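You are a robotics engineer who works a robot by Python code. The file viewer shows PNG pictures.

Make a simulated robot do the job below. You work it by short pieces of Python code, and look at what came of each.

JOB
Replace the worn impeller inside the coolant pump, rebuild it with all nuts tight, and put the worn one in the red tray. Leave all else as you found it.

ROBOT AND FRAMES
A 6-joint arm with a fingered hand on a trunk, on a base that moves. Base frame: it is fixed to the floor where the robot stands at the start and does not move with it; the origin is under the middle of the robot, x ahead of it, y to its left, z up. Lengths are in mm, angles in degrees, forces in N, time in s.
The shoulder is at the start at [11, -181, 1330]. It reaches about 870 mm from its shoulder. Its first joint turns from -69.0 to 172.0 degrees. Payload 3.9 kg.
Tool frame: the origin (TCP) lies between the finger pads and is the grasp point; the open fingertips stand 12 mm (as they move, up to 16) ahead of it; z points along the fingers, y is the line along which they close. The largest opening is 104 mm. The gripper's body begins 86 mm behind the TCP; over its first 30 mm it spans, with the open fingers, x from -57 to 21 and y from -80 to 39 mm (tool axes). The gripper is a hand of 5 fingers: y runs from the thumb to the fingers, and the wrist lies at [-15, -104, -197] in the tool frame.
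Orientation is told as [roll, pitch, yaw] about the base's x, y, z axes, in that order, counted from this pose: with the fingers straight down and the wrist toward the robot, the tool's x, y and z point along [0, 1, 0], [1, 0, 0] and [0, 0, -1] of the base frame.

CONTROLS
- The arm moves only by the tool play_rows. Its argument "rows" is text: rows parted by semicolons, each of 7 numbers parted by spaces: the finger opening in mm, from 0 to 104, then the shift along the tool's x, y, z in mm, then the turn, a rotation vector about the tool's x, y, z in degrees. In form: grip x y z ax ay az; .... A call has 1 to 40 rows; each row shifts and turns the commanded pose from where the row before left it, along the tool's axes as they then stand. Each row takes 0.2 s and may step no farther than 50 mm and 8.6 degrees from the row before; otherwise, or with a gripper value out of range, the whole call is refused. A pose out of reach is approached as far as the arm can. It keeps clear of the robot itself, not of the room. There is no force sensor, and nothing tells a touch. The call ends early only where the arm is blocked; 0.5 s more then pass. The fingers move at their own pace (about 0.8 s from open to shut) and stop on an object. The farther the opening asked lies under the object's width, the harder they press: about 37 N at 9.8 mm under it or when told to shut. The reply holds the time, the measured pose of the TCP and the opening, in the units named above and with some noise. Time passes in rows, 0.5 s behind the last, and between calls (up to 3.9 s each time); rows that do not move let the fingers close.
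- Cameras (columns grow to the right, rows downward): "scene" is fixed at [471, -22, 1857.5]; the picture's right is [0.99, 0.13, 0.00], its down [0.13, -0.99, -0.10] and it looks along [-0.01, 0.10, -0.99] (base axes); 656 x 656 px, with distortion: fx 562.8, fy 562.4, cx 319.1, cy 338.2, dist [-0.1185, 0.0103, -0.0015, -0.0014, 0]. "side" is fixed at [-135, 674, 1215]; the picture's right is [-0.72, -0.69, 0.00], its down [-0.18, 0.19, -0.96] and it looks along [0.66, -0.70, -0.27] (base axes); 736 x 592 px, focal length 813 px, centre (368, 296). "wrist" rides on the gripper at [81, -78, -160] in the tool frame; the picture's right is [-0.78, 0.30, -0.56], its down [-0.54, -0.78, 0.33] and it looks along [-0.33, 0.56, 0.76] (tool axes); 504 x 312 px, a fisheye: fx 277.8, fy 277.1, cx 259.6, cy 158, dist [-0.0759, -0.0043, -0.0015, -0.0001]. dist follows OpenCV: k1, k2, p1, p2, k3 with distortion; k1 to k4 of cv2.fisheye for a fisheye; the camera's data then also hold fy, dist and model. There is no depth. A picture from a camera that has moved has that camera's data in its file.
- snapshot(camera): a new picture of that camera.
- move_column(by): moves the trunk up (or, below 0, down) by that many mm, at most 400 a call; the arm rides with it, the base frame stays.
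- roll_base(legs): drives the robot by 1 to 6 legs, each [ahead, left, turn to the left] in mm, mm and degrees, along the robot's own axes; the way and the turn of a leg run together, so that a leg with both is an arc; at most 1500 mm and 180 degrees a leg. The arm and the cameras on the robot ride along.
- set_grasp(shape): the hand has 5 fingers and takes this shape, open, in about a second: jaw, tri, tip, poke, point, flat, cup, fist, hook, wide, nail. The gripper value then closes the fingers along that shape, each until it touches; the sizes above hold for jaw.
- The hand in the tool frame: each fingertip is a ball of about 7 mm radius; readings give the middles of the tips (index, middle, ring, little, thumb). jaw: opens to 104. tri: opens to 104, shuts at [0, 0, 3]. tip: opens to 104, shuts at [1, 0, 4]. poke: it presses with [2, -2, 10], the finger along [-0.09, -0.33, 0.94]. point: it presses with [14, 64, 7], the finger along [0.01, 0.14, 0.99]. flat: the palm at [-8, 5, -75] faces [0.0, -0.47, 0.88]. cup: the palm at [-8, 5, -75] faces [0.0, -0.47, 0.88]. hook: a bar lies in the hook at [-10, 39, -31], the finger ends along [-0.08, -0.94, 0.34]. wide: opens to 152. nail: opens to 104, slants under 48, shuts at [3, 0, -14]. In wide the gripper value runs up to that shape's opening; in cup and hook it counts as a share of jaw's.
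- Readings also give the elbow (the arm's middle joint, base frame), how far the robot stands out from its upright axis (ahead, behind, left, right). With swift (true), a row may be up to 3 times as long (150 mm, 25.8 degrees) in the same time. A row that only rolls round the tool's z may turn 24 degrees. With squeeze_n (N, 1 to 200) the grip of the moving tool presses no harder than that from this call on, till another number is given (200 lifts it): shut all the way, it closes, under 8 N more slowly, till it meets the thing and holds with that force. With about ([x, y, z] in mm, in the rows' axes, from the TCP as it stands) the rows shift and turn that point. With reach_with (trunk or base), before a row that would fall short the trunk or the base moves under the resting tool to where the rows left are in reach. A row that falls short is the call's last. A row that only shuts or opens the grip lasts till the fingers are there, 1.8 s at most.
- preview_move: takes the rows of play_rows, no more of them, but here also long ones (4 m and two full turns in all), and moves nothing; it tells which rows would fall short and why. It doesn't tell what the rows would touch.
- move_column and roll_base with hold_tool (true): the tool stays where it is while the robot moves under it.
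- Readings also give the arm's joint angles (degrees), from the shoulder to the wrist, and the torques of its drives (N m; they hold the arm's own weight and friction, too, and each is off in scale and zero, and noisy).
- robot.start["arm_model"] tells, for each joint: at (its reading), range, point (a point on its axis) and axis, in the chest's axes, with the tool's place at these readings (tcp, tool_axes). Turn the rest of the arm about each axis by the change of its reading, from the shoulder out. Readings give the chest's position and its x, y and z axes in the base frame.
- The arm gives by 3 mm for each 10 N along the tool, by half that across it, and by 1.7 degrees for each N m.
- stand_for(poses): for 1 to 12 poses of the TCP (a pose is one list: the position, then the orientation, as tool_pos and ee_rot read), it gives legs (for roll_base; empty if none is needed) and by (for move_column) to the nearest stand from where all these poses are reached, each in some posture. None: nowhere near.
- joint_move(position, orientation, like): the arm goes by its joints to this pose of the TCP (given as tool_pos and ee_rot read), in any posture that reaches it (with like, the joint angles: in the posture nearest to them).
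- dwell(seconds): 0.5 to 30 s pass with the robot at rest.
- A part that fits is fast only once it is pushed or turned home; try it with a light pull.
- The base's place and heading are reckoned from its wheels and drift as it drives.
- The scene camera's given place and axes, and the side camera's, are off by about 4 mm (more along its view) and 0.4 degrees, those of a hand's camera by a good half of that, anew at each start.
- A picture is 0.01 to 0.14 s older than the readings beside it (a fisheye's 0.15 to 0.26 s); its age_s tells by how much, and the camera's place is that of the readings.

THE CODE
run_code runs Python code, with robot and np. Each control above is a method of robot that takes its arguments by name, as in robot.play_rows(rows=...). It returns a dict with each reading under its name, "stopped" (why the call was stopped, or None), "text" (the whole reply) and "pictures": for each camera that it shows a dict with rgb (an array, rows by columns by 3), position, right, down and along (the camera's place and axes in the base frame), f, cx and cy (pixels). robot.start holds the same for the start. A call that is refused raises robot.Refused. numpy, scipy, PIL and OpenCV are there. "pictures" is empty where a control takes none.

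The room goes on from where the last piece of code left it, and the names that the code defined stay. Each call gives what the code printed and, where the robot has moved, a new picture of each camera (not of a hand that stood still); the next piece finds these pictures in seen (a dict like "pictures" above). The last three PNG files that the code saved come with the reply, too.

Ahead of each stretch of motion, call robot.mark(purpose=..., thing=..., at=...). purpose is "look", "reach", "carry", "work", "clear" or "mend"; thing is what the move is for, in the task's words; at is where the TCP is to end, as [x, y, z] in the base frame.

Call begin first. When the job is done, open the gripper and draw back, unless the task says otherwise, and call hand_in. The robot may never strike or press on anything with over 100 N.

Request:
begin()

```text
The code runs in /workdir/runs/start0.
time: 0.0
tool_pos: [371.6, -284.0, 1066.7]
ee_rot: [0.1, -0.1, -0.1]
width: 103.6
shape: jaw
fingertips: [[5.3, 57.9, 3.2], [-11.3, 58.9, 4.3], [-28.1, 59.1, -0.4], [-43.3, 56.6, -18.1], [0.3, -59.0, 2.6]]
joint angles: [0.9, 35.1, 0.0, 143.7, 28.1, -100.5, 28.0]
joint torques: [6.96, 7.01, 0.35, 5.07, -0.85, 0.71, 0.08]
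elbow: [45.0, -372.7, 1063.2]
trunk travel left (down, up): [-432.0, 25.0]
robot x, y, heading: [-0.9, 0.9, 0.0]
stands out: [449.0, 284.0, 284.0, 450.0]
chest position: [-28.9, -4.4, 1329.6]
chest axes: [[1.0, 0.0, -0.0023], [0.0, 1.0, 0.0029], [0.0023, -0.0029, 1.0]]
at 0 s; pictures: scene, wrist, side
```

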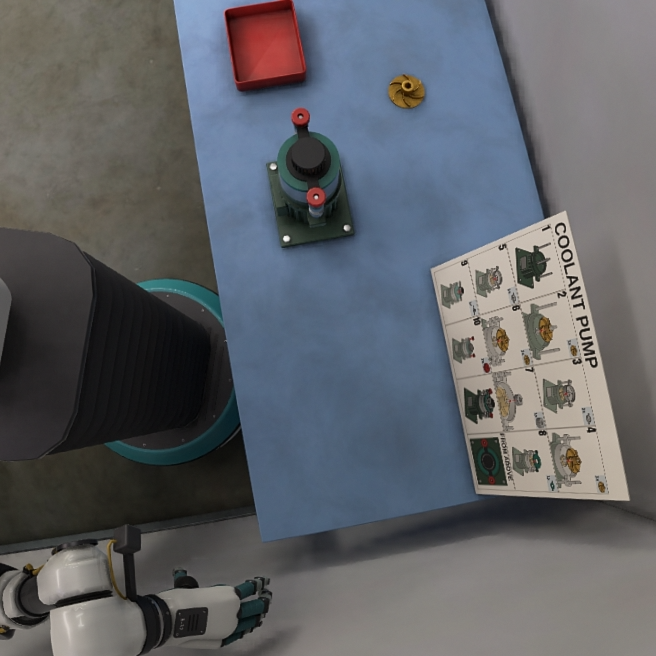

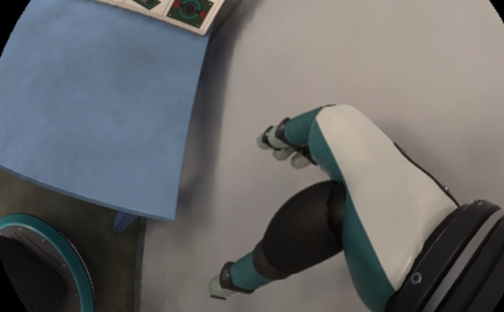

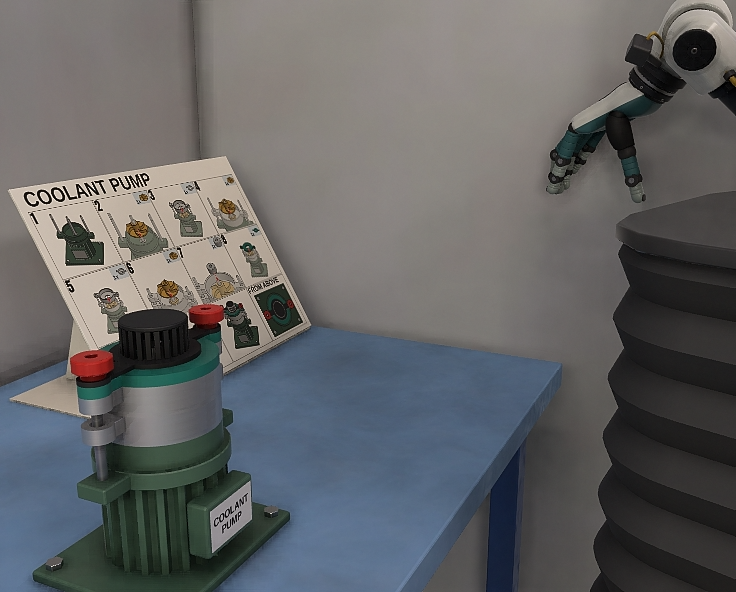

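```python
import numpy as np, cv2
from PIL import Image
print(robot.start.keys())
print(robot.start['text'])
print(robot.start['arm_model'])
for k,v in robot.start['pictures'].items():
    print(k,{a:b for a,b in v.items() if a!='rgb'})
P=robot.start['pictures']
def crop(rgb,box,s,name,rot=0):
    im=Image.fromarray(rgb).crop(box)
    im=im.resize((int(im.width*s),int(im.height*s)),Image.LANCZOS)
    if rot: im=im.rotate(rot,expand=True)
    im.save(name)
crop(P['scene']['rgb'],(420,200,640,510),5,'a.png',90)
crop(P['side']['rgb'],(0,145,320,385),4.5,'b.png')
crop(P['scene']['rgb'],(210,0,450,260),5,'c.png')
```

```text
dict_keys(['stopped', 'text', 'time', 'tool_pos', 'ee_rot', 'width', 'shape', 'fingertips', 'joint angles', 'joint torques', 'elbow', 'trunk travel left (down, up)', 'robot x, y, heading', 'stands out', 'chest position', 'chest axes', 'pictures', 'arm_model'])
time: 0.0
tool_pos: [371.6, -284.0, 1066.7]
ee_rot: [0.1, -0.1, -0.1]
width: 103.6
shape: jaw
fingertips: [[5.3, 57.9, 3.2], [-11.3, 58.9, 4.3], [-28.1, 59.1, -0.4], [-43.3, 56.6, -18.1], [0.3, -59.0, 2.6]]
joint angles: [0.9, 35.1, 0.0, 143.7, 28.1, -100.5, 28.0]
joint torques: [6.96, 7.01, 0.35, 5.07, -0.85, 0.71, 0.08]
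elbow: [45.0, -372.7, 1063.2]
trunk travel left (down, up): [-432.0, 25.0]
robot x, y, heading: [-0.9, 0.9, 0.0]
stands out: [449.0, 284.0, 284.0, 450.0]
chest position: [-28.9, -4.4, 1329.6]
chest axes: [[1.0, 0.0, -0.0023], [0.0, 1.0, 0.0029], [0.0023, -0.0029, 1.0]]
{'at': [0.85, 35.11, 0.0, 143.67, 28.06, -100.47, 28.01], 'range': [[-66.0, 170.0], [-23.0, 147.0], [0.0, 0.0], [2.0, 144.0], [-164.0, 164.0], [-115.0, 115.0], [-172.0, 172.0]], 'point': [[40.1, -107.7, 1.4], [40.1, -177.4, 1.6], [41.3, -234.7, -79.5], [73.9, -368.5, -268.1], [154.7, -333.6, -217.6], [297.9, -292.1, -62.5], [331.1, -292.3, -106.3]], 'axis': [[0.0, -1.0, 0.0029], [-0.9999, 0.0, -0.0148], [0.0, 0.0, 0.0], [-0.0085, -0.8164, 0.5775], [0.5826, 0.4653, 0.6664], [0.3748, -0.8813, 0.2877], [0.6034, -0.0037, -0.7975]], 'slides': [False, False, False, False, False, False, False], 'tcp': [402.7, -278.1, -259.6], 'tool_axes': [[-0.0003, 1.0, -0.0049], [1.0, 0.0003, 0.0019], [0.0019, -0.0049, -1.0]]}
scene {'position': array([ 471. ,  -22. , 1857.5]), 'right': array([0.9915, 0.1305, 0.    ]), 'down': array([ 0.1298, -0.9863, -0.1022]), 'along': array([-0.0133,  0.1014, -0.9948]), 'f': 562.8, 'cx': 319.1, 'cy': 338.2, 'fy': 562.4, 'dist': array([-0.1185,  0.0103, -0.0015, -0.0014,  0.    ]), 'model': 'radial', 'age_s': 0.055}
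wrist {'position': array([ 295.8, -203.5, 1225.9]), 'right': array([ 0.2986, -0.7754,  0.5564]), 'down': array([-0.7767, -0.5362, -0.3305]), 'along': array([ 0.5547, -0.3335, -0.7623]), 'f': 277.8, 'cx': 259.6, 'cy': 158.0, 'fy': 277.1, 'dist': array([-0.0759, -0.0043, -0.0015, -0.0001]), 'model': 'fisheye', 'age_s': 0.207}
side {'position': array([-135.,  674., 1215.]), 'right': array([-0.7239, -0.6899,  0.    ]), 'down': array([-0.1845,  0.1936, -0.9636]), 'along': array([ 0.6648, -0.6975, -0.2675]), 'f': 813.3, 'cx': 368.0, 'cy': 296.0, 'age_s': 0.087}
at 0 s; pictures: a.png, b.png, c.png
```

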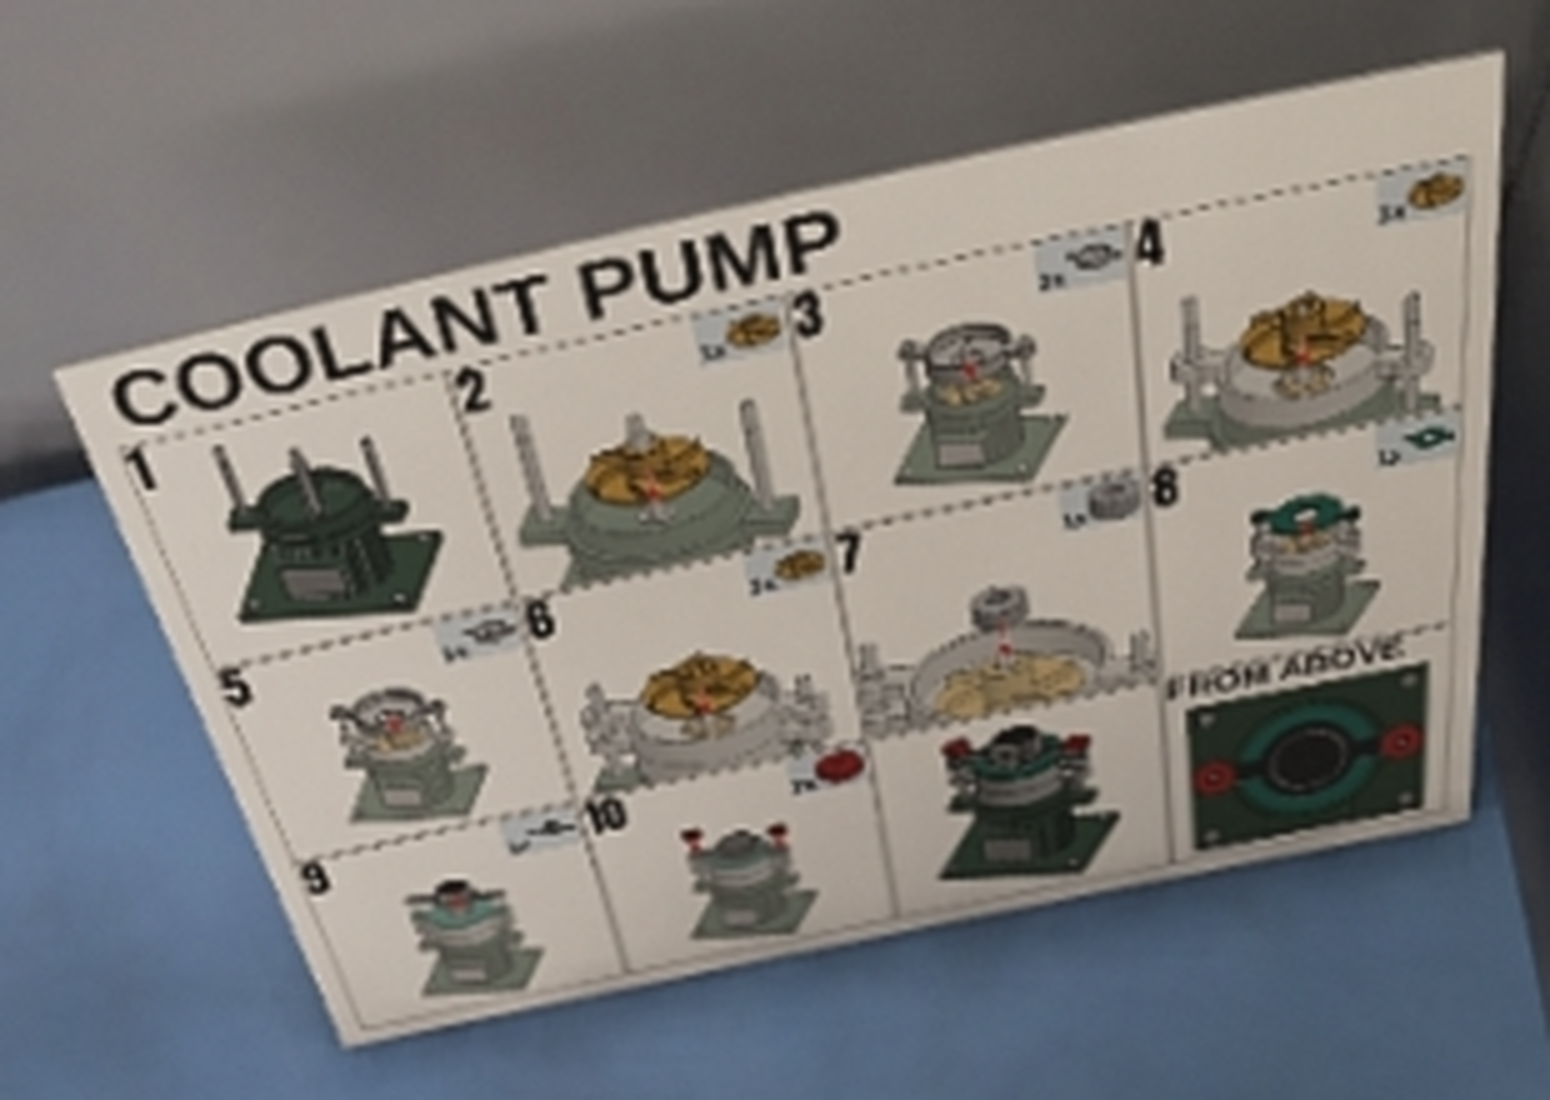

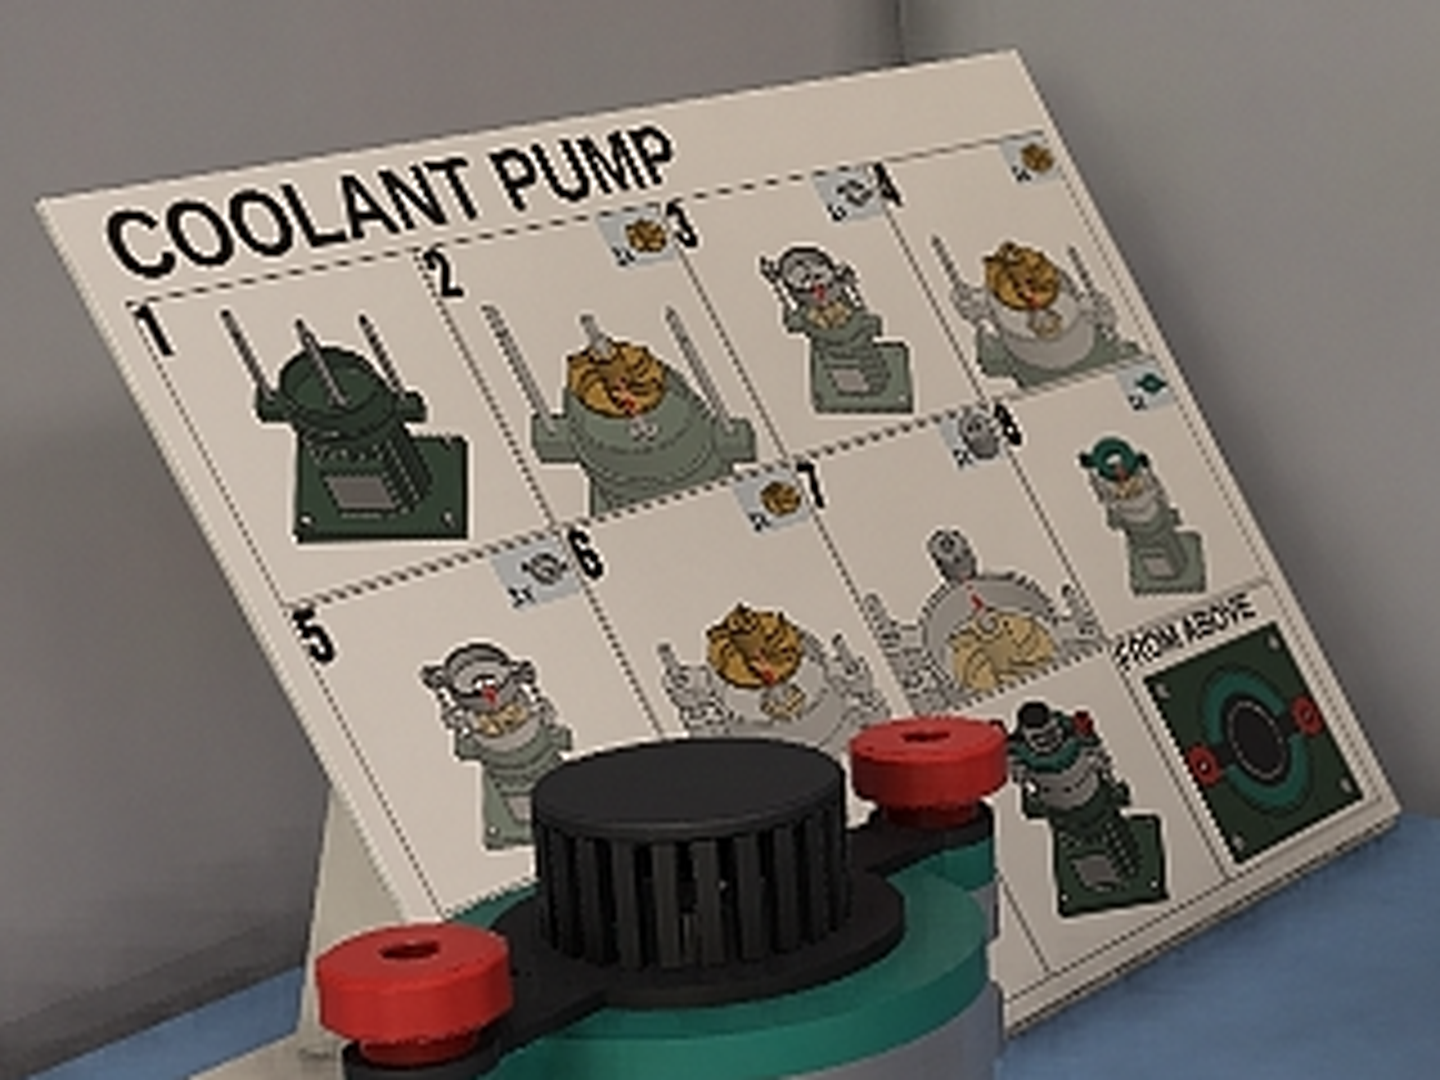

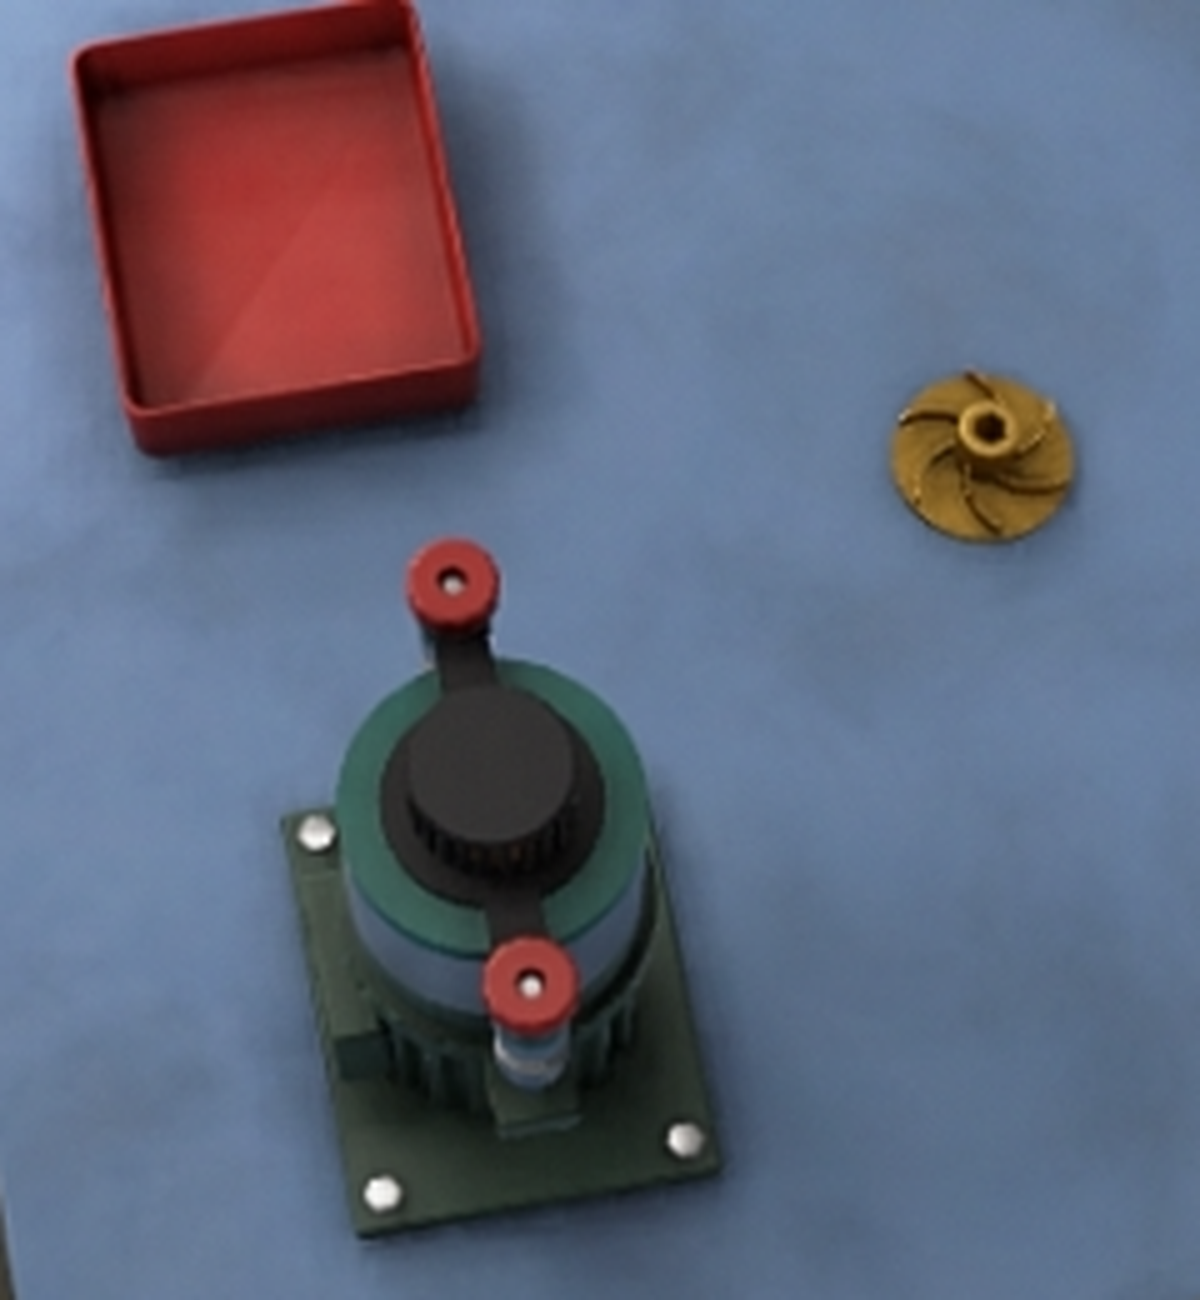

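```python
import time
def snap(cam,n=1):
    acc=None
    for i in range(n):
        r=robot.snapshot(camera=cam)
        p=r['pictures'][cam]
        acc=p['rgb'].astype(float) if acc is None else acc+p['rgb']
    p=dict(p); p['rgb']=np.clip(acc/n+0.5,0,255).astype(np.uint8)
    return p
t=time.time()
S0=snap('scene',8); D0=snap('side',8)
print(time.time()-t)
r=robot.snapshot(camera='side'); print(r['text'])
def Kof(p): return np.array([[p['f'],0,p['cx']],[0,p.get('fy',p['f']),p['cy']],[0,0,1.]])
def Rof(p): return np.array([p['right'],p['down'],p['along']],float)
def ray(p,uv):
    uv=np.array(uv,float).reshape(-1,1,2)
    if p.get('model')=='fisheye':
        n=cv2.fisheye.undistortPoints(uv,Kof(p),np.array(p['dist'],float))
    elif p.get('model')=='radial':
        n=cv2.undistortPointsIter(uv,Kof(p),np.array(p['dist'],float),None,None,(3,100,1e-10))
    else:
        n=cv2.undistortPoints(uv,Kof(p),None)
    n=n.reshape(-1,2)
    d=np.c_[n,np.ones(len(n))]@Rof(p)
    d/=np.linalg.norm(d,axis=1)[:,None]
    return d.squeeze()
def proj(p,X):
    X=np.array(X,float).reshape(-1,3)
    c=(X-p['position'])@Rof(p).T
    x=c[:,0]/c[:,2]; y=c[:,1]/c[:,2]
    if p.get('model')=='fisheye':
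        rr=np.hypot(c[:,0],c[:,1]); th=np.arctan2(rr,c[:,2]); k=p['dist']
        td=th*(1+k[0]*th**2+k[1]*th**4+k[2]*th**6+k[3]*th**8)
        x=td*c[:,0]/np.maximum(rr,1e-9); y=td*c[:,1]/np.maximum(rr,1e-9)
    elif p.get('model')=='radial':
        k1,k2,p1,p2,k3=p['dist']; r2=x*x+y*y; f=1+k1*r2+k2*r2*r2+k3*r2**3
        x,y=x*f+2*p1*x*y+p2*(r2+2*x*x), y*f+p1*(r2+2*y*y)+2*p2*x*y
    return np.c_[p['f']*x+p['cx'],p.get('fy',p['f'])*y+p['cy']].squeeze()
def atz(p,uv,z):
    d=ray(p,uv).reshape(-1,3); o=np.array(p['position'])
    return (o+d*((z-o[2])/d[:,2])[:,None]).squeeze()
def tri(obs):
    A=np.zeros((3,3));b=np.zeros(3)
    for p,uv in obs:
        d=ray(p,uv);M=np.eye(3)-np.outer(d,d);A+=M;b+=M@p['position']
    X=np.linalg.solve(A,b)
    return X,[np.round(proj(p,X)-uv,1) for p,uv in obs]
from PIL import ImageDraw
def zoom(p,box,s,name,grid=10,gamma=1.0,pts=None,lines=None):
    rgb=p['rgb'] if isinstance(p,dict) else p
    if gamma!=1: rgb=(255*(rgb/255.)**gamma).astype(np.uint8)
    im=Image.fromarray(rgb).crop(box); im=im.resize((int(im.width*s),int(im.height*s)),Image.BICUBIC)
    d=ImageDraw.Draw(im)
    f=lambda u,v:((u-box[0]+.5)*s,(v-box[1]+.5)*s)
    if grid:
        for u in range(-(-box[0]//grid)*grid,box[2],grid):
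            x,_=f(u,0); d.line([x,0,x,8],fill='yellow'); d.text((x+2,8),str(u),fill='yellow')
        for v in range(-(-box[1]//grid)*grid,box[3],grid):
            _,y=f(0,v); d.line([0,y,8,y],fill='yellow'); d.text((10,y-5),str(v),fill='yellow')
    if pts is not None:
        for u,v in np.reshape(pts,(-1,2)):
            x,y=f(u,v); d.ellipse([x-2,y-2,x+2,y+2],fill='cyan')
    if lines is not None:
        for L in lines: d.line([f(u,v) for u,v in L],fill='yellow',width=1)
    if name: im.save(name)
    return im
zoom(D0,(20,290,300,592),5,'a.png',gamma=0.8)
zoom(S0,(255,100,365,255),9,'b.png',gamma=0.8)
zoom(S0,(380,65,435,120),18,'c.png',gamma=0.8)
```

```text
13.333315372467041
taken
at 0 s; pictures: a.png, b.png, c.png
```

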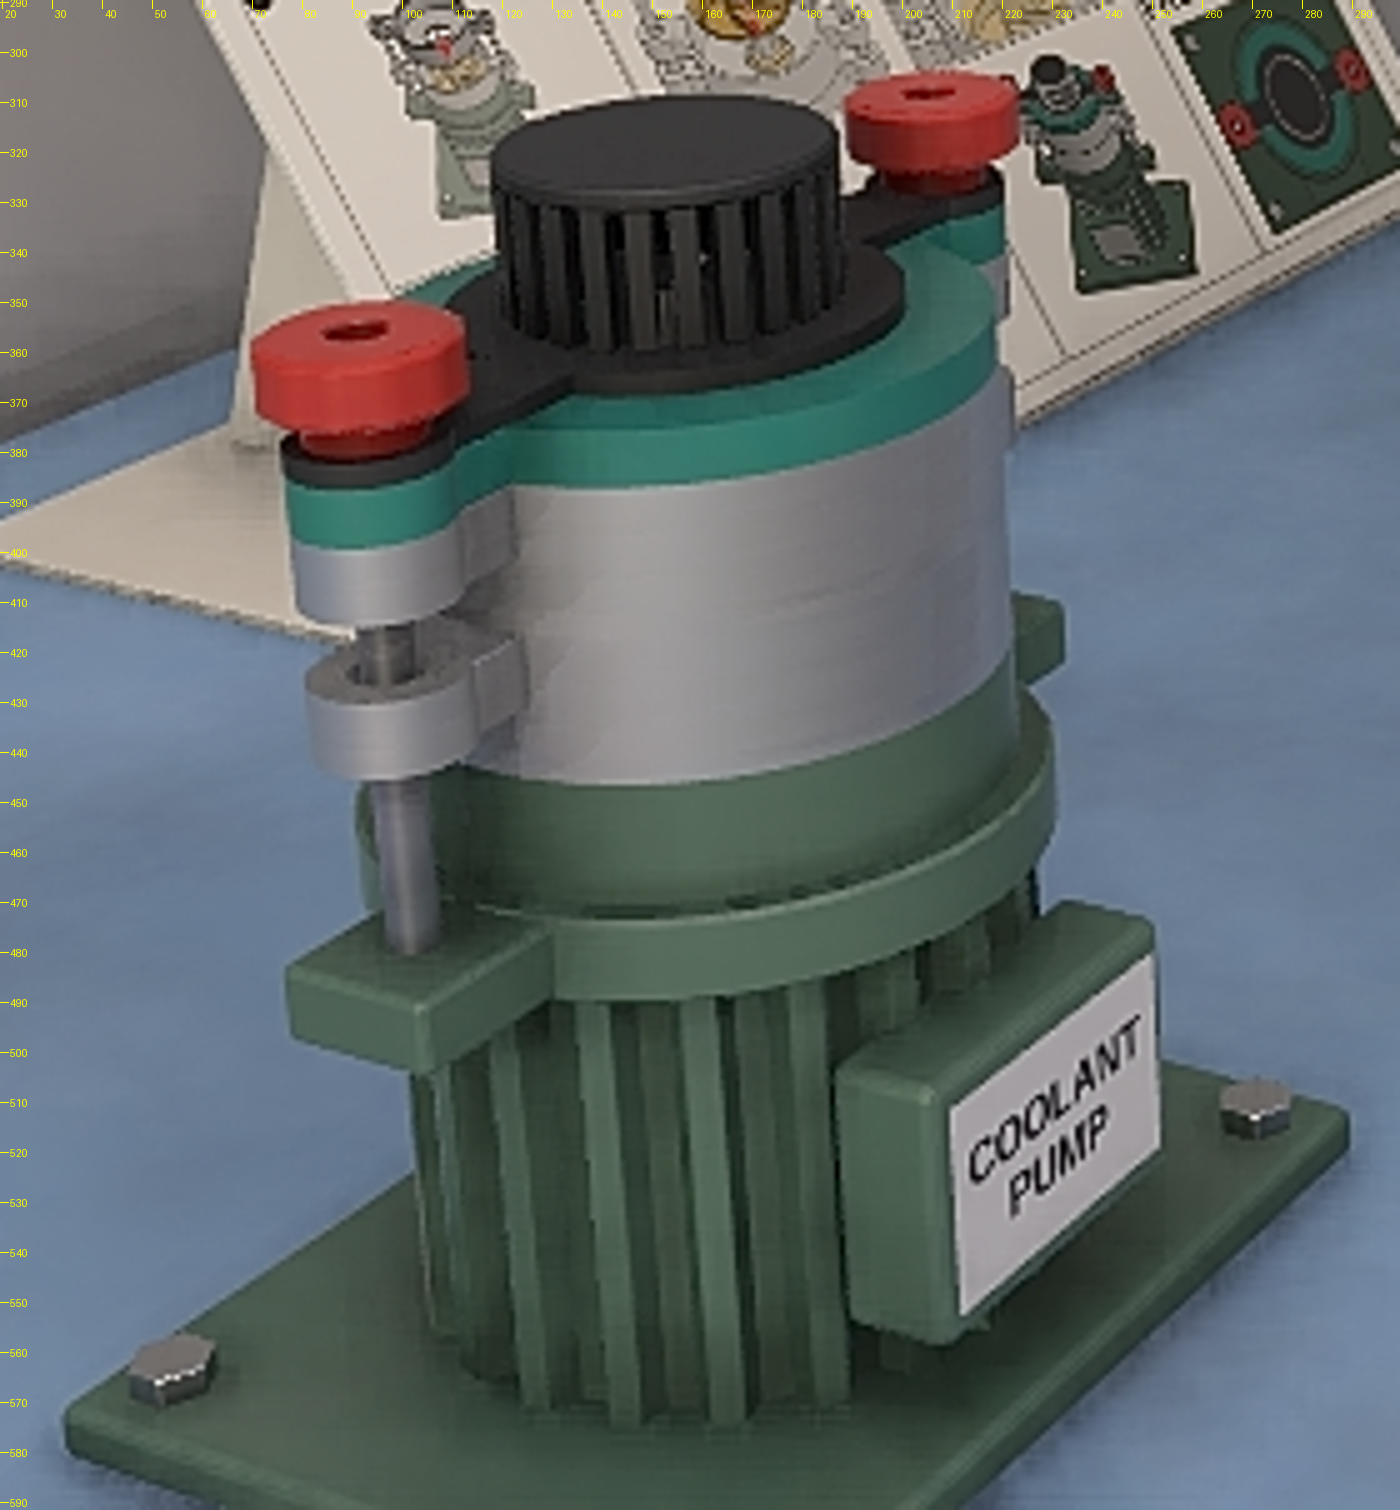

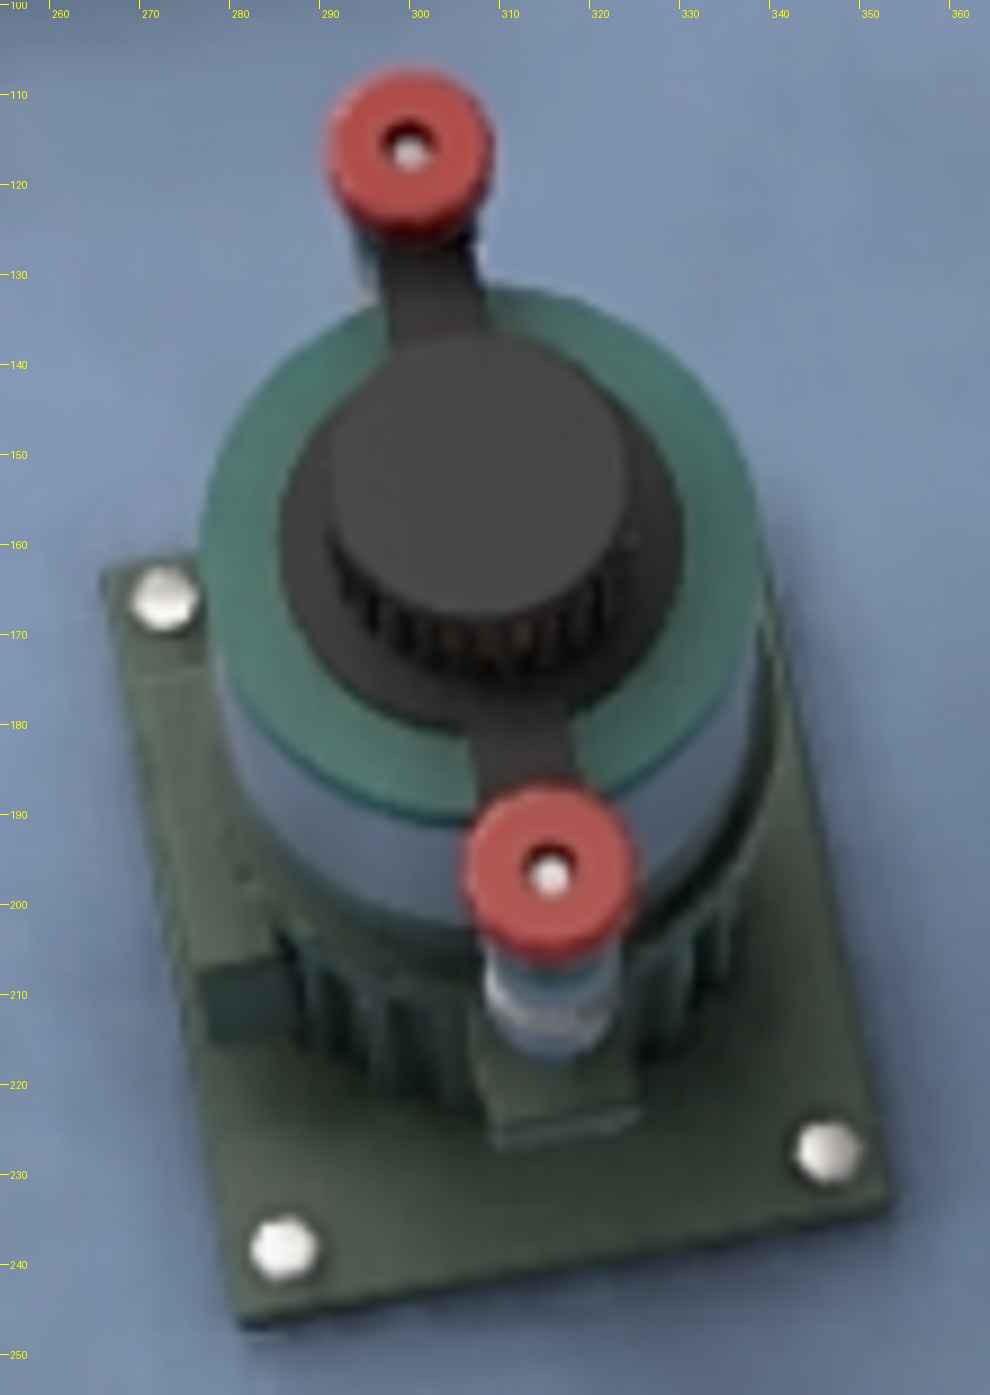

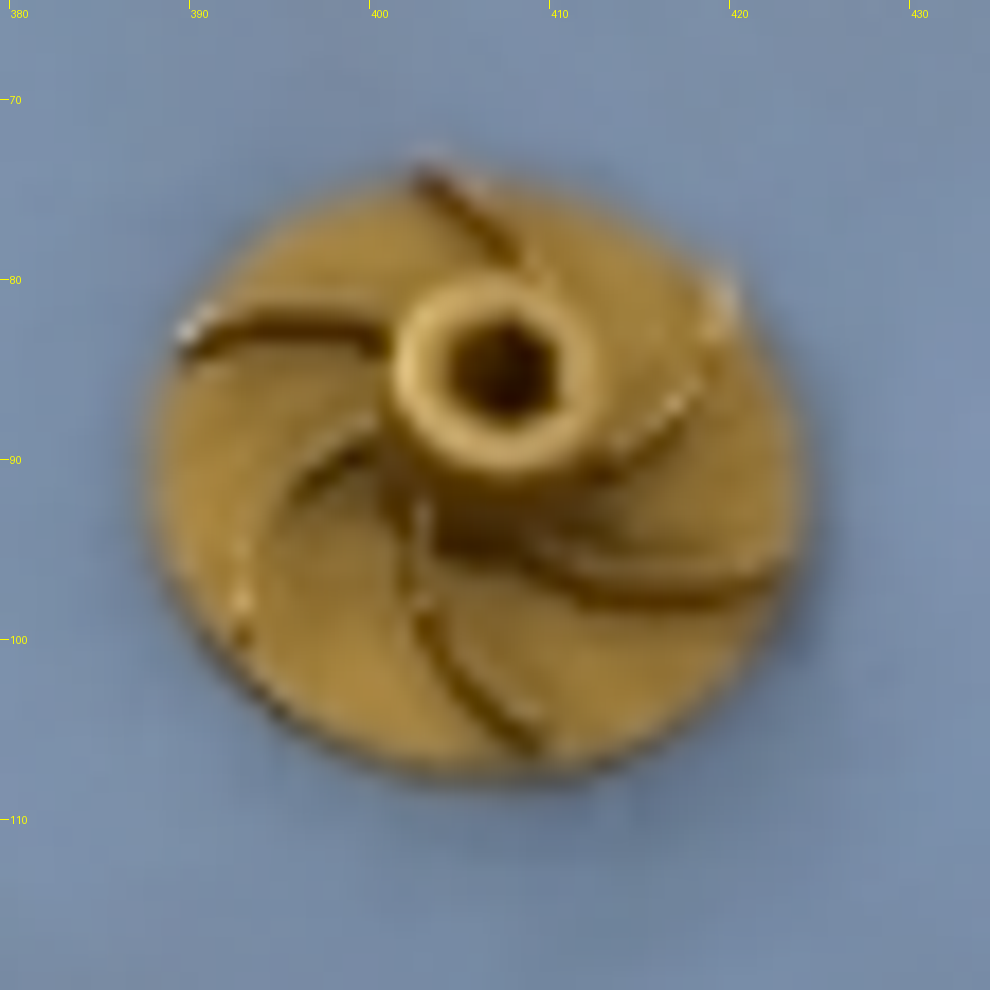

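```python
np.set_printoptions(precision=2,suppress=True,linewidth=160)
pairs={'nutL':((299.9,115.5),(90.6,355.7)),'nutR':((315.6,195.8),(205.4,308.3)),'strainer':((307.5,152.2),(152.7,318.7)),
'boltNL':((272.8,165.8),(54.3,561.3)),'boltNR':((286.0,238.0),(270.7,509.2)),'baseNR':((281,246.5),(289.5,512)),
'tableNR':((261.3,541.5),(562,363)),'boardTL':((567,210.5),(8.5,189)),'boardTR':((629.5,500.5),(226,156)),'boardBR':((476.5,494),(311.5,325))}
for k,(a,b) in pairs.items():
    print(k,*tri([(S0,a),(D0,b)]))
zoom(S0,(420,200,640,510),5,None,grid=0).rotate(90,expand=True).save('a.png')
zoom(D0,(0,145,320,385),4.5,'b.png',grid=0)
```

```text
nutL [ 383.85  413.89 1018.91] [array([ 0.5, -0.7]), array([1.8, 0.5])]
nutR [ 426.53  284.51 1017.88] [array([ 0.8, -0.8]), array([2. , 0.5])]
strainer [ 404.93  349.49 1027.66] [array([ 0.6, -0.7]), array([1.6, 0.4])]
boltNL [352.35 425.67 867.75] [array([ 14.3, -19.1]), array([63.6,  5.7])]
boltNR [373.61 262.28 836.96] [array([ 1.2, -1. ]), array([3.1, 0.3])]
baseNR [366.11 246.66 830.58] [array([ 1.2, -1. ]), array([3.2, 0.3])]
tableNR [ 405.93 -295.91  819.54] [array([ 2.6, -1.4]), array([ 3.7, -0.4])]
boardTL [ 794.79  289.04 1085.46] [array([-0.1,  0.1]), array([-0.2, -0. ])]
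boardTR [ 926.93 -114.56 1083.6 ] [array([ 0.4, -0.4]), array([0.5, 0.2])]
boardBR [ 782.97 -162.19  822.84] [array([ 1.2, -0.9]), array([1.6, 0.2])]
at 0 s; pictures: a.png, b.png
```

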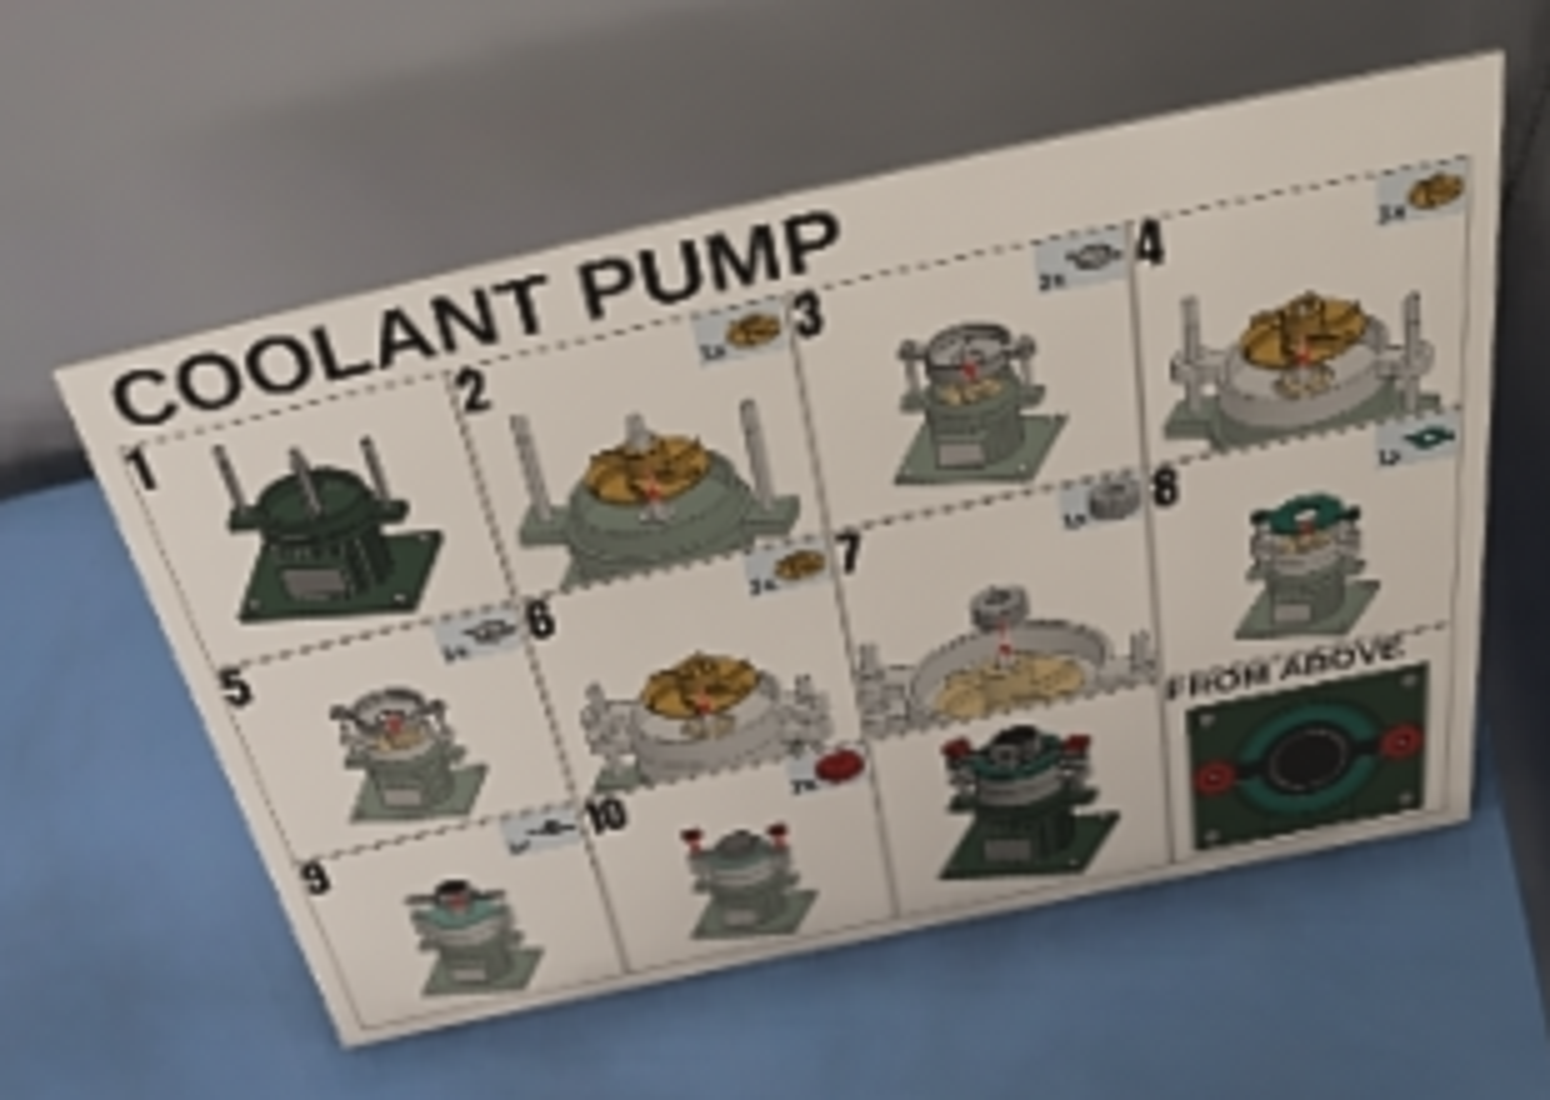

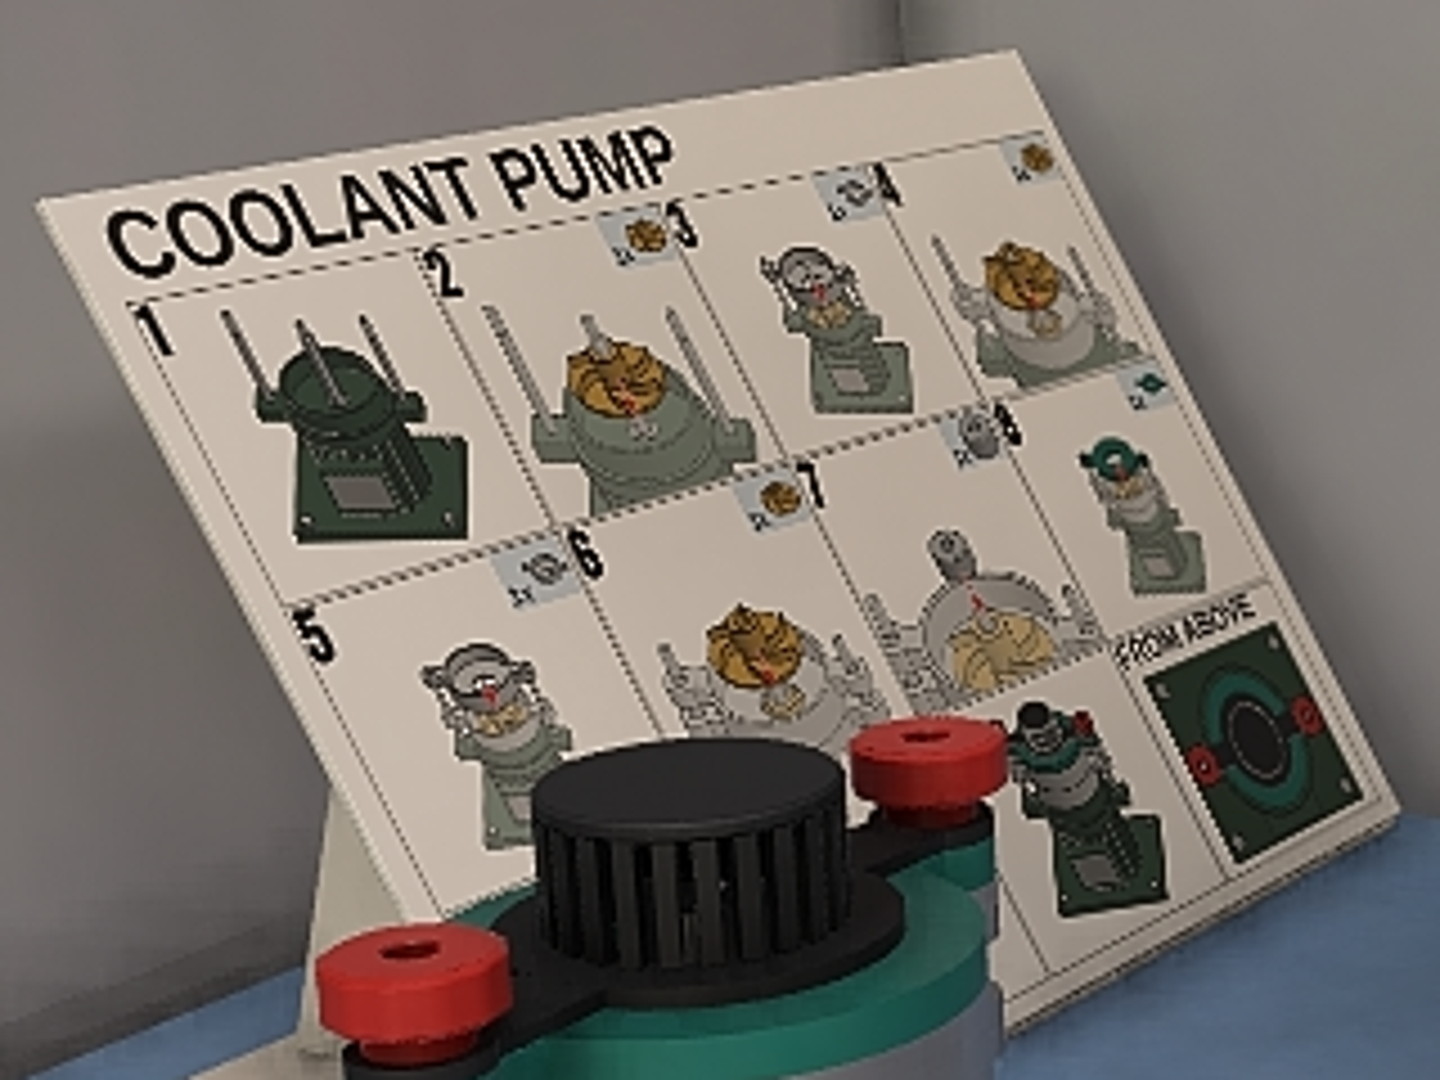

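```python
from scipy.spatial.transform import Rotation as Rot
from scipy.optimize import least_squares
AM=robot.start['arm_model']
at=np.array(AM['at']);rng=np.array(AM['range']);pt=np.array(AM['point']);ax=np.array(AM['axis'])
tcp0=np.array(AM['tcp']);TA=np.array(AM['tool_axes']).T
R0=np.array([[0,1,0],[1,0,0],[0,0,-1.]]).T
def Rrpy(e): return Rot.from_euler('xyz',e,degrees=True).as_matrix()@R0
def rpy(R): return Rot.from_matrix(R@R0.T).as_euler('xyz',degrees=True)
def rod(a,t):
    a=a/np.linalg.norm(a);K=np.array([[0,-a[2],a[1]],[a[2],0,-a[0]],[-a[1],a[0],0]]);return np.eye(3)+np.sin(t)*K+(1-np.cos(t))*K@K
J=[0,1,3,4,5,6]
def fk(q,full=False):
    R=np.eye(3);t=np.zeros(3);P=[];A=[]
    for i in J:
        P.append(R@pt[i]+t);A.append(R@ax[i])
        Ri=rod(ax[i],np.radians(q[i]-at[i]));t=t+R@(pt[i]-Ri@pt[i]);R=R@Ri
    p=R@tcp0+t
    return (p,R@TA,np.array(P),np.array(A)) if full else (p,R@TA)
def ik(p,R,q0,it=40):
    q=np.array(q0,float)
    for k in range(it):
        pp,RR,P,A=fk(q,True)
        e=np.r_[p-pp,200*Rot.from_matrix(R@RR.T).as_rotvec()]
        if np.linalg.norm(e)<0.05: break
        Jm=np.r_[np.cross(A,pp-P).T,200*A.T]
        dq=np.linalg.solve(Jm.T@Jm+10*np.eye(6),Jm.T@e)
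        dq*=min(1,0.4/np.abs(dq).max())
        q[J]+=np.degrees(dq); q=np.clip(q,rng[:,0],rng[:,1])
    return q,np.linalg.norm(e)
def toChest(p,R,st):
    x,y,h,z=st; Rb=rod(np.array([0,0,1.]),np.radians(h)); c=np.array([x,y,0])+Rb@np.array([-28,-5,z])
    return Rb.T@(np.array(p)-c),Rb.T@R
for n,uv in dict(tNR=(261.3,541.5),tNL=(175,0),tFL=(486,0),tFR=(545,215),tR2=(476,500),imp=(406,91),trayA=(241,91),trayB=(305,80),boardBL=(431,268),boardBR=(476.5,494)).items():
    print(n,atz(S0,uv,822))
print('tray rim',atz(S0,[(225,11),(292,0),(306,71),(236,83)],855))
C=np.array([405.2,349.3]); U=np.array([42.7,-129.4]);U/=np.linalg.norm(U); PH=np.degrees(np.arctan2(U[0],-U[1])); print(PH)
def yawrange(p,st,y0):
    out=[]
    pc,Rc=toChest(p,Rrpy([0,0,y0]),st); q0,e=ik(pc,Rc,at,100)
    if e>1: return None
    for s in(-1,1):
        q=q0;y=y0
        while abs(y-y0)<300:
            pc,Rc=toChest(p,Rrpy([0,0,y+s*5]),st); qn,e=ik(pc,Rc,q)
            if e>1 or np.abs(qn-q).max()>30: break
            q=qn;y+=s*5
        out.append(y)
    return out,np.round(q0)
V=np.array([-U[1],U[0]])
print(V, 'robot in pump frame',(-C)@V,(-C)@U)
for zc in (1350,1250,1150):
  for (v,u,h) in [(-494,205,0),(-494,205,18),(-494,100,18),(-494,0,18),(-494,-100,18),(-494,-180,18),(-494,100,45),(-494,0,45),(-494,205,60)]:
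    b=C+V*v+U*u
    print(zc,(v,u,h),b.round(),[ (yawrange([*(C+U*s),1012],(b[0],b[1],h,zc),h+30) or [None])[0] for s in(-68,0,68)])
```

```text
tNR [ 401.82 -298.31  822.  ]
tNL [ 67.64 746.85 822.  ]
tFL [711.96 835.63 822.  ]
tFR [861.51 379.42 822.  ]
tR2 [ 781.74 -175.15  822.  ]
imp [564.47 596.53 822.  ]
trayA [239.2  552.93 822.  ]
trayB [362.2  592.51 822.  ]
boardBL [649.17 243.11 822.  ]
boardBR [ 781.32 -164.13  822.  ]
tray rim [[186.3  706.62 855.  ]
 [315.72 747.48 855.  ]
 [364.98 592.38 855.  ]
 [234.26 550.34 855.  ]]
18.26209134465827
[0.95 0.31] robot in pump frame -494.2494198363583 204.73163163376407
1350 (-494, 205, 0) [ 0. -0.] [None, None, None]
1350 (-494, 205, 18) [ 0. -0.] [None, None, None]
1350 (-494, 100, 18) [-33. 100.] [None, None, None]
1350 (-494, 0, 18) [-64. 194.] [None, None, None]
1350 (-494, -100, 18) [-95. 289.] [None, [38, 98], [-7, 103]]
1350 (-494, -180, 18) [-120.  365.] [[28, 98], [-27, 103], [-82, 103]]
1350 (-494, 100, 45) [-33. 100.] [[70, 135], [45, 125], [5, 130]]
1350 (-494, 0, 45) [-64. 194.] [[30, 125], [-55, 130], [-50, 140]]
1350 (-494, 205, 60) [ 0. -0.] [[45, 160], [-40, 145], [-40, 145]]
1250 (-494, 205, 0) [ 0. -0.] [None, None, None]
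1250 (-494, 205, 18) [ 0. -0.] [None, None, None]
1250 (-494, 100, 18) [-33. 100.] [None, None, None]
1250 (-494, 0, 18) [-64. 194.] [None, None, None]
1250 (-494, -100, 18) [-95. 289.] [None, [43, 58], [-2, 63]]
1250 (-494, -180, 18) [-120.  365.] [[33, 58], [-12, 73], [-62, 88]]
1250 (-494, 100, 45) [-33. 100.] [[75, 95], [50, 75], None]
1250 (-494, 0, 45) [-64. 194.] [None, [-35, 120], [35, 135]]
1250 (-494, 205, 60) [ 0. -0.] [[50, 125], [25, 115], [-20, 130]]
1150 (-494, 205, 0) [ 0. -0.] [None, None, None]
1150 (-494, 205, 18) [ 0. -0.] [None, None, None]
1150 (-494, 100, 18) [-33. 100.] [None, None, None]
1150 (-494, 0, 18) [-64. 194.] [None, None, None]
1150 (-494, -100, 18) [-95. 289.] [None, None, None]
1150 (-494, -180, 18) [-120.  365.] [None, None, None]
1150 (-494, 100, 45) [-33. 100.] [None, None, None]
1150 (-494, 0, 45) [-64. 194.] [None, None, [55, 125]]
1150 (-494, 205, 60) [ 0. -0.] [None, None, None]
at 0 s; pictures: none, as the robot has not moved
```

```python
def yr_chest(p,y0=30,margin=3):
    best=None
    for y0 in (y0,y0+50,y0-40):
        q0,e=ik(np.array(p,float),Rrpy([0,0,y0]),at,80)
        if e<1: break
    else: return None
    out=[];qs=[]
    for s in(-1,1):
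        q=q0;y=y0
        while abs(y-y0)<300:
            qn,e=ik(np.array(p,float),Rrpy([0,0,y+s*10]),q,15)
            if e>1 or np.abs(qn-q).max()>40: break
            q=qn;y+=s*10
        out.append(y);qs.append(q.round())
    return out,qs
t=time.time()
for z in (-345,-500):
    print('z',z)
    for x in (300,350,400,450,500,550,600):
        print(x,[ (y,(yr_chest([x,y,z]) or [None])[0]) for y in (-400,-300,-200,-100,0,100,200)])
print(time.time()-t)
print(yr_chest([450,-150,-345]))
```

```text
z -345
300 [(-400, None), (-300, None), (-200, [70, 80]), (-100, None), (0, [60, 80]), (100, None), (200, None)]
350 [(-400, [80, 80]), (-300, [-90, -10]), (-200, [40, 100]), (-100, None), (0, None), (100, None), (200, None)]
400 [(-400, [60, 100]), (-300, [-90, 100]), (-200, [-20, 90]), (-100, None), (0, None), (100, None), (200, None)]
450 [(-400, [-90, 90]), (-300, [-90, 90]), (-200, [-30, 80]), (-100, [30, 70]), (0, None), (100, None), (200, None)]
500 [(-400, [-100, 90]), (-300, [-100, 90]), (-200, [-100, 80]), (-100, [20, 80]), (0, [80, 80]), (100, None), (200, None)]
550 [(-400, [-130, 90]), (-300, [-110, 90]), (-200, [-100, 90]), (-100, [10, 90]), (0, [60, 100]), (100, None), (200, None)]
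600 [(-400, [-120, 70]), (-300, [-130, 90]), (-200, [-130, 110]), (-100, [-10, 120]), (0, [40, 110]), (100, None), (200, None)]
z -500
300 [(-400, [-120, 130]), (-300, [-120, 120]), (-200, [-30, 110]), (-100, [30, 100]), (0, None), (100, None), (200, None)]
350 [(-400, [-130, 120]), (-300, [-120, 120]), (-200, [-50, 110]), (-100, [30, 100]), (0, None), (100, None), (200, None)]
400 [(-400, [-140, 120]), (-300, [-130, 110]), (-200, [-130, 110]), (-100, [20, 110]), (0, [80, 120]), (100, None), (200, None)]
450 [(-400, [-180, 120]), (-300, [-140, 120]), (-200, [-130, 110]), (-100, [10, 120]), (0, [70, 160]), (100, None), (200, None)]
500 [(-400, [-140, 80]), (-300, [-160, 120]), (-200, [-160, 160]), (-100, [-10, 150]), (0, [50, 140]), (100, None), (200, None)]
550 [(-400, [-110, 60]), (-300, [-120, 80]), (-200, [-120, 100]), (-100, [-40, 110]), (0, [40, 110]), (100, None), (200, None)]
600 [(-400, [-90, 30]), (-300, [-90, 60]), (-200, [-90, 70]), (-100, [-80, 80]), (0, [20, 80]), (100, None), (200, None)]
14.046346187591553
([0, 80], [array([  6., -23.,   0., 123., -19., -90., -12.]), array([  18.,    8.,    0.,  114.,   50., -115.,  -52.])])
at 0 s; pictures: none, as the robot has not moved
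```

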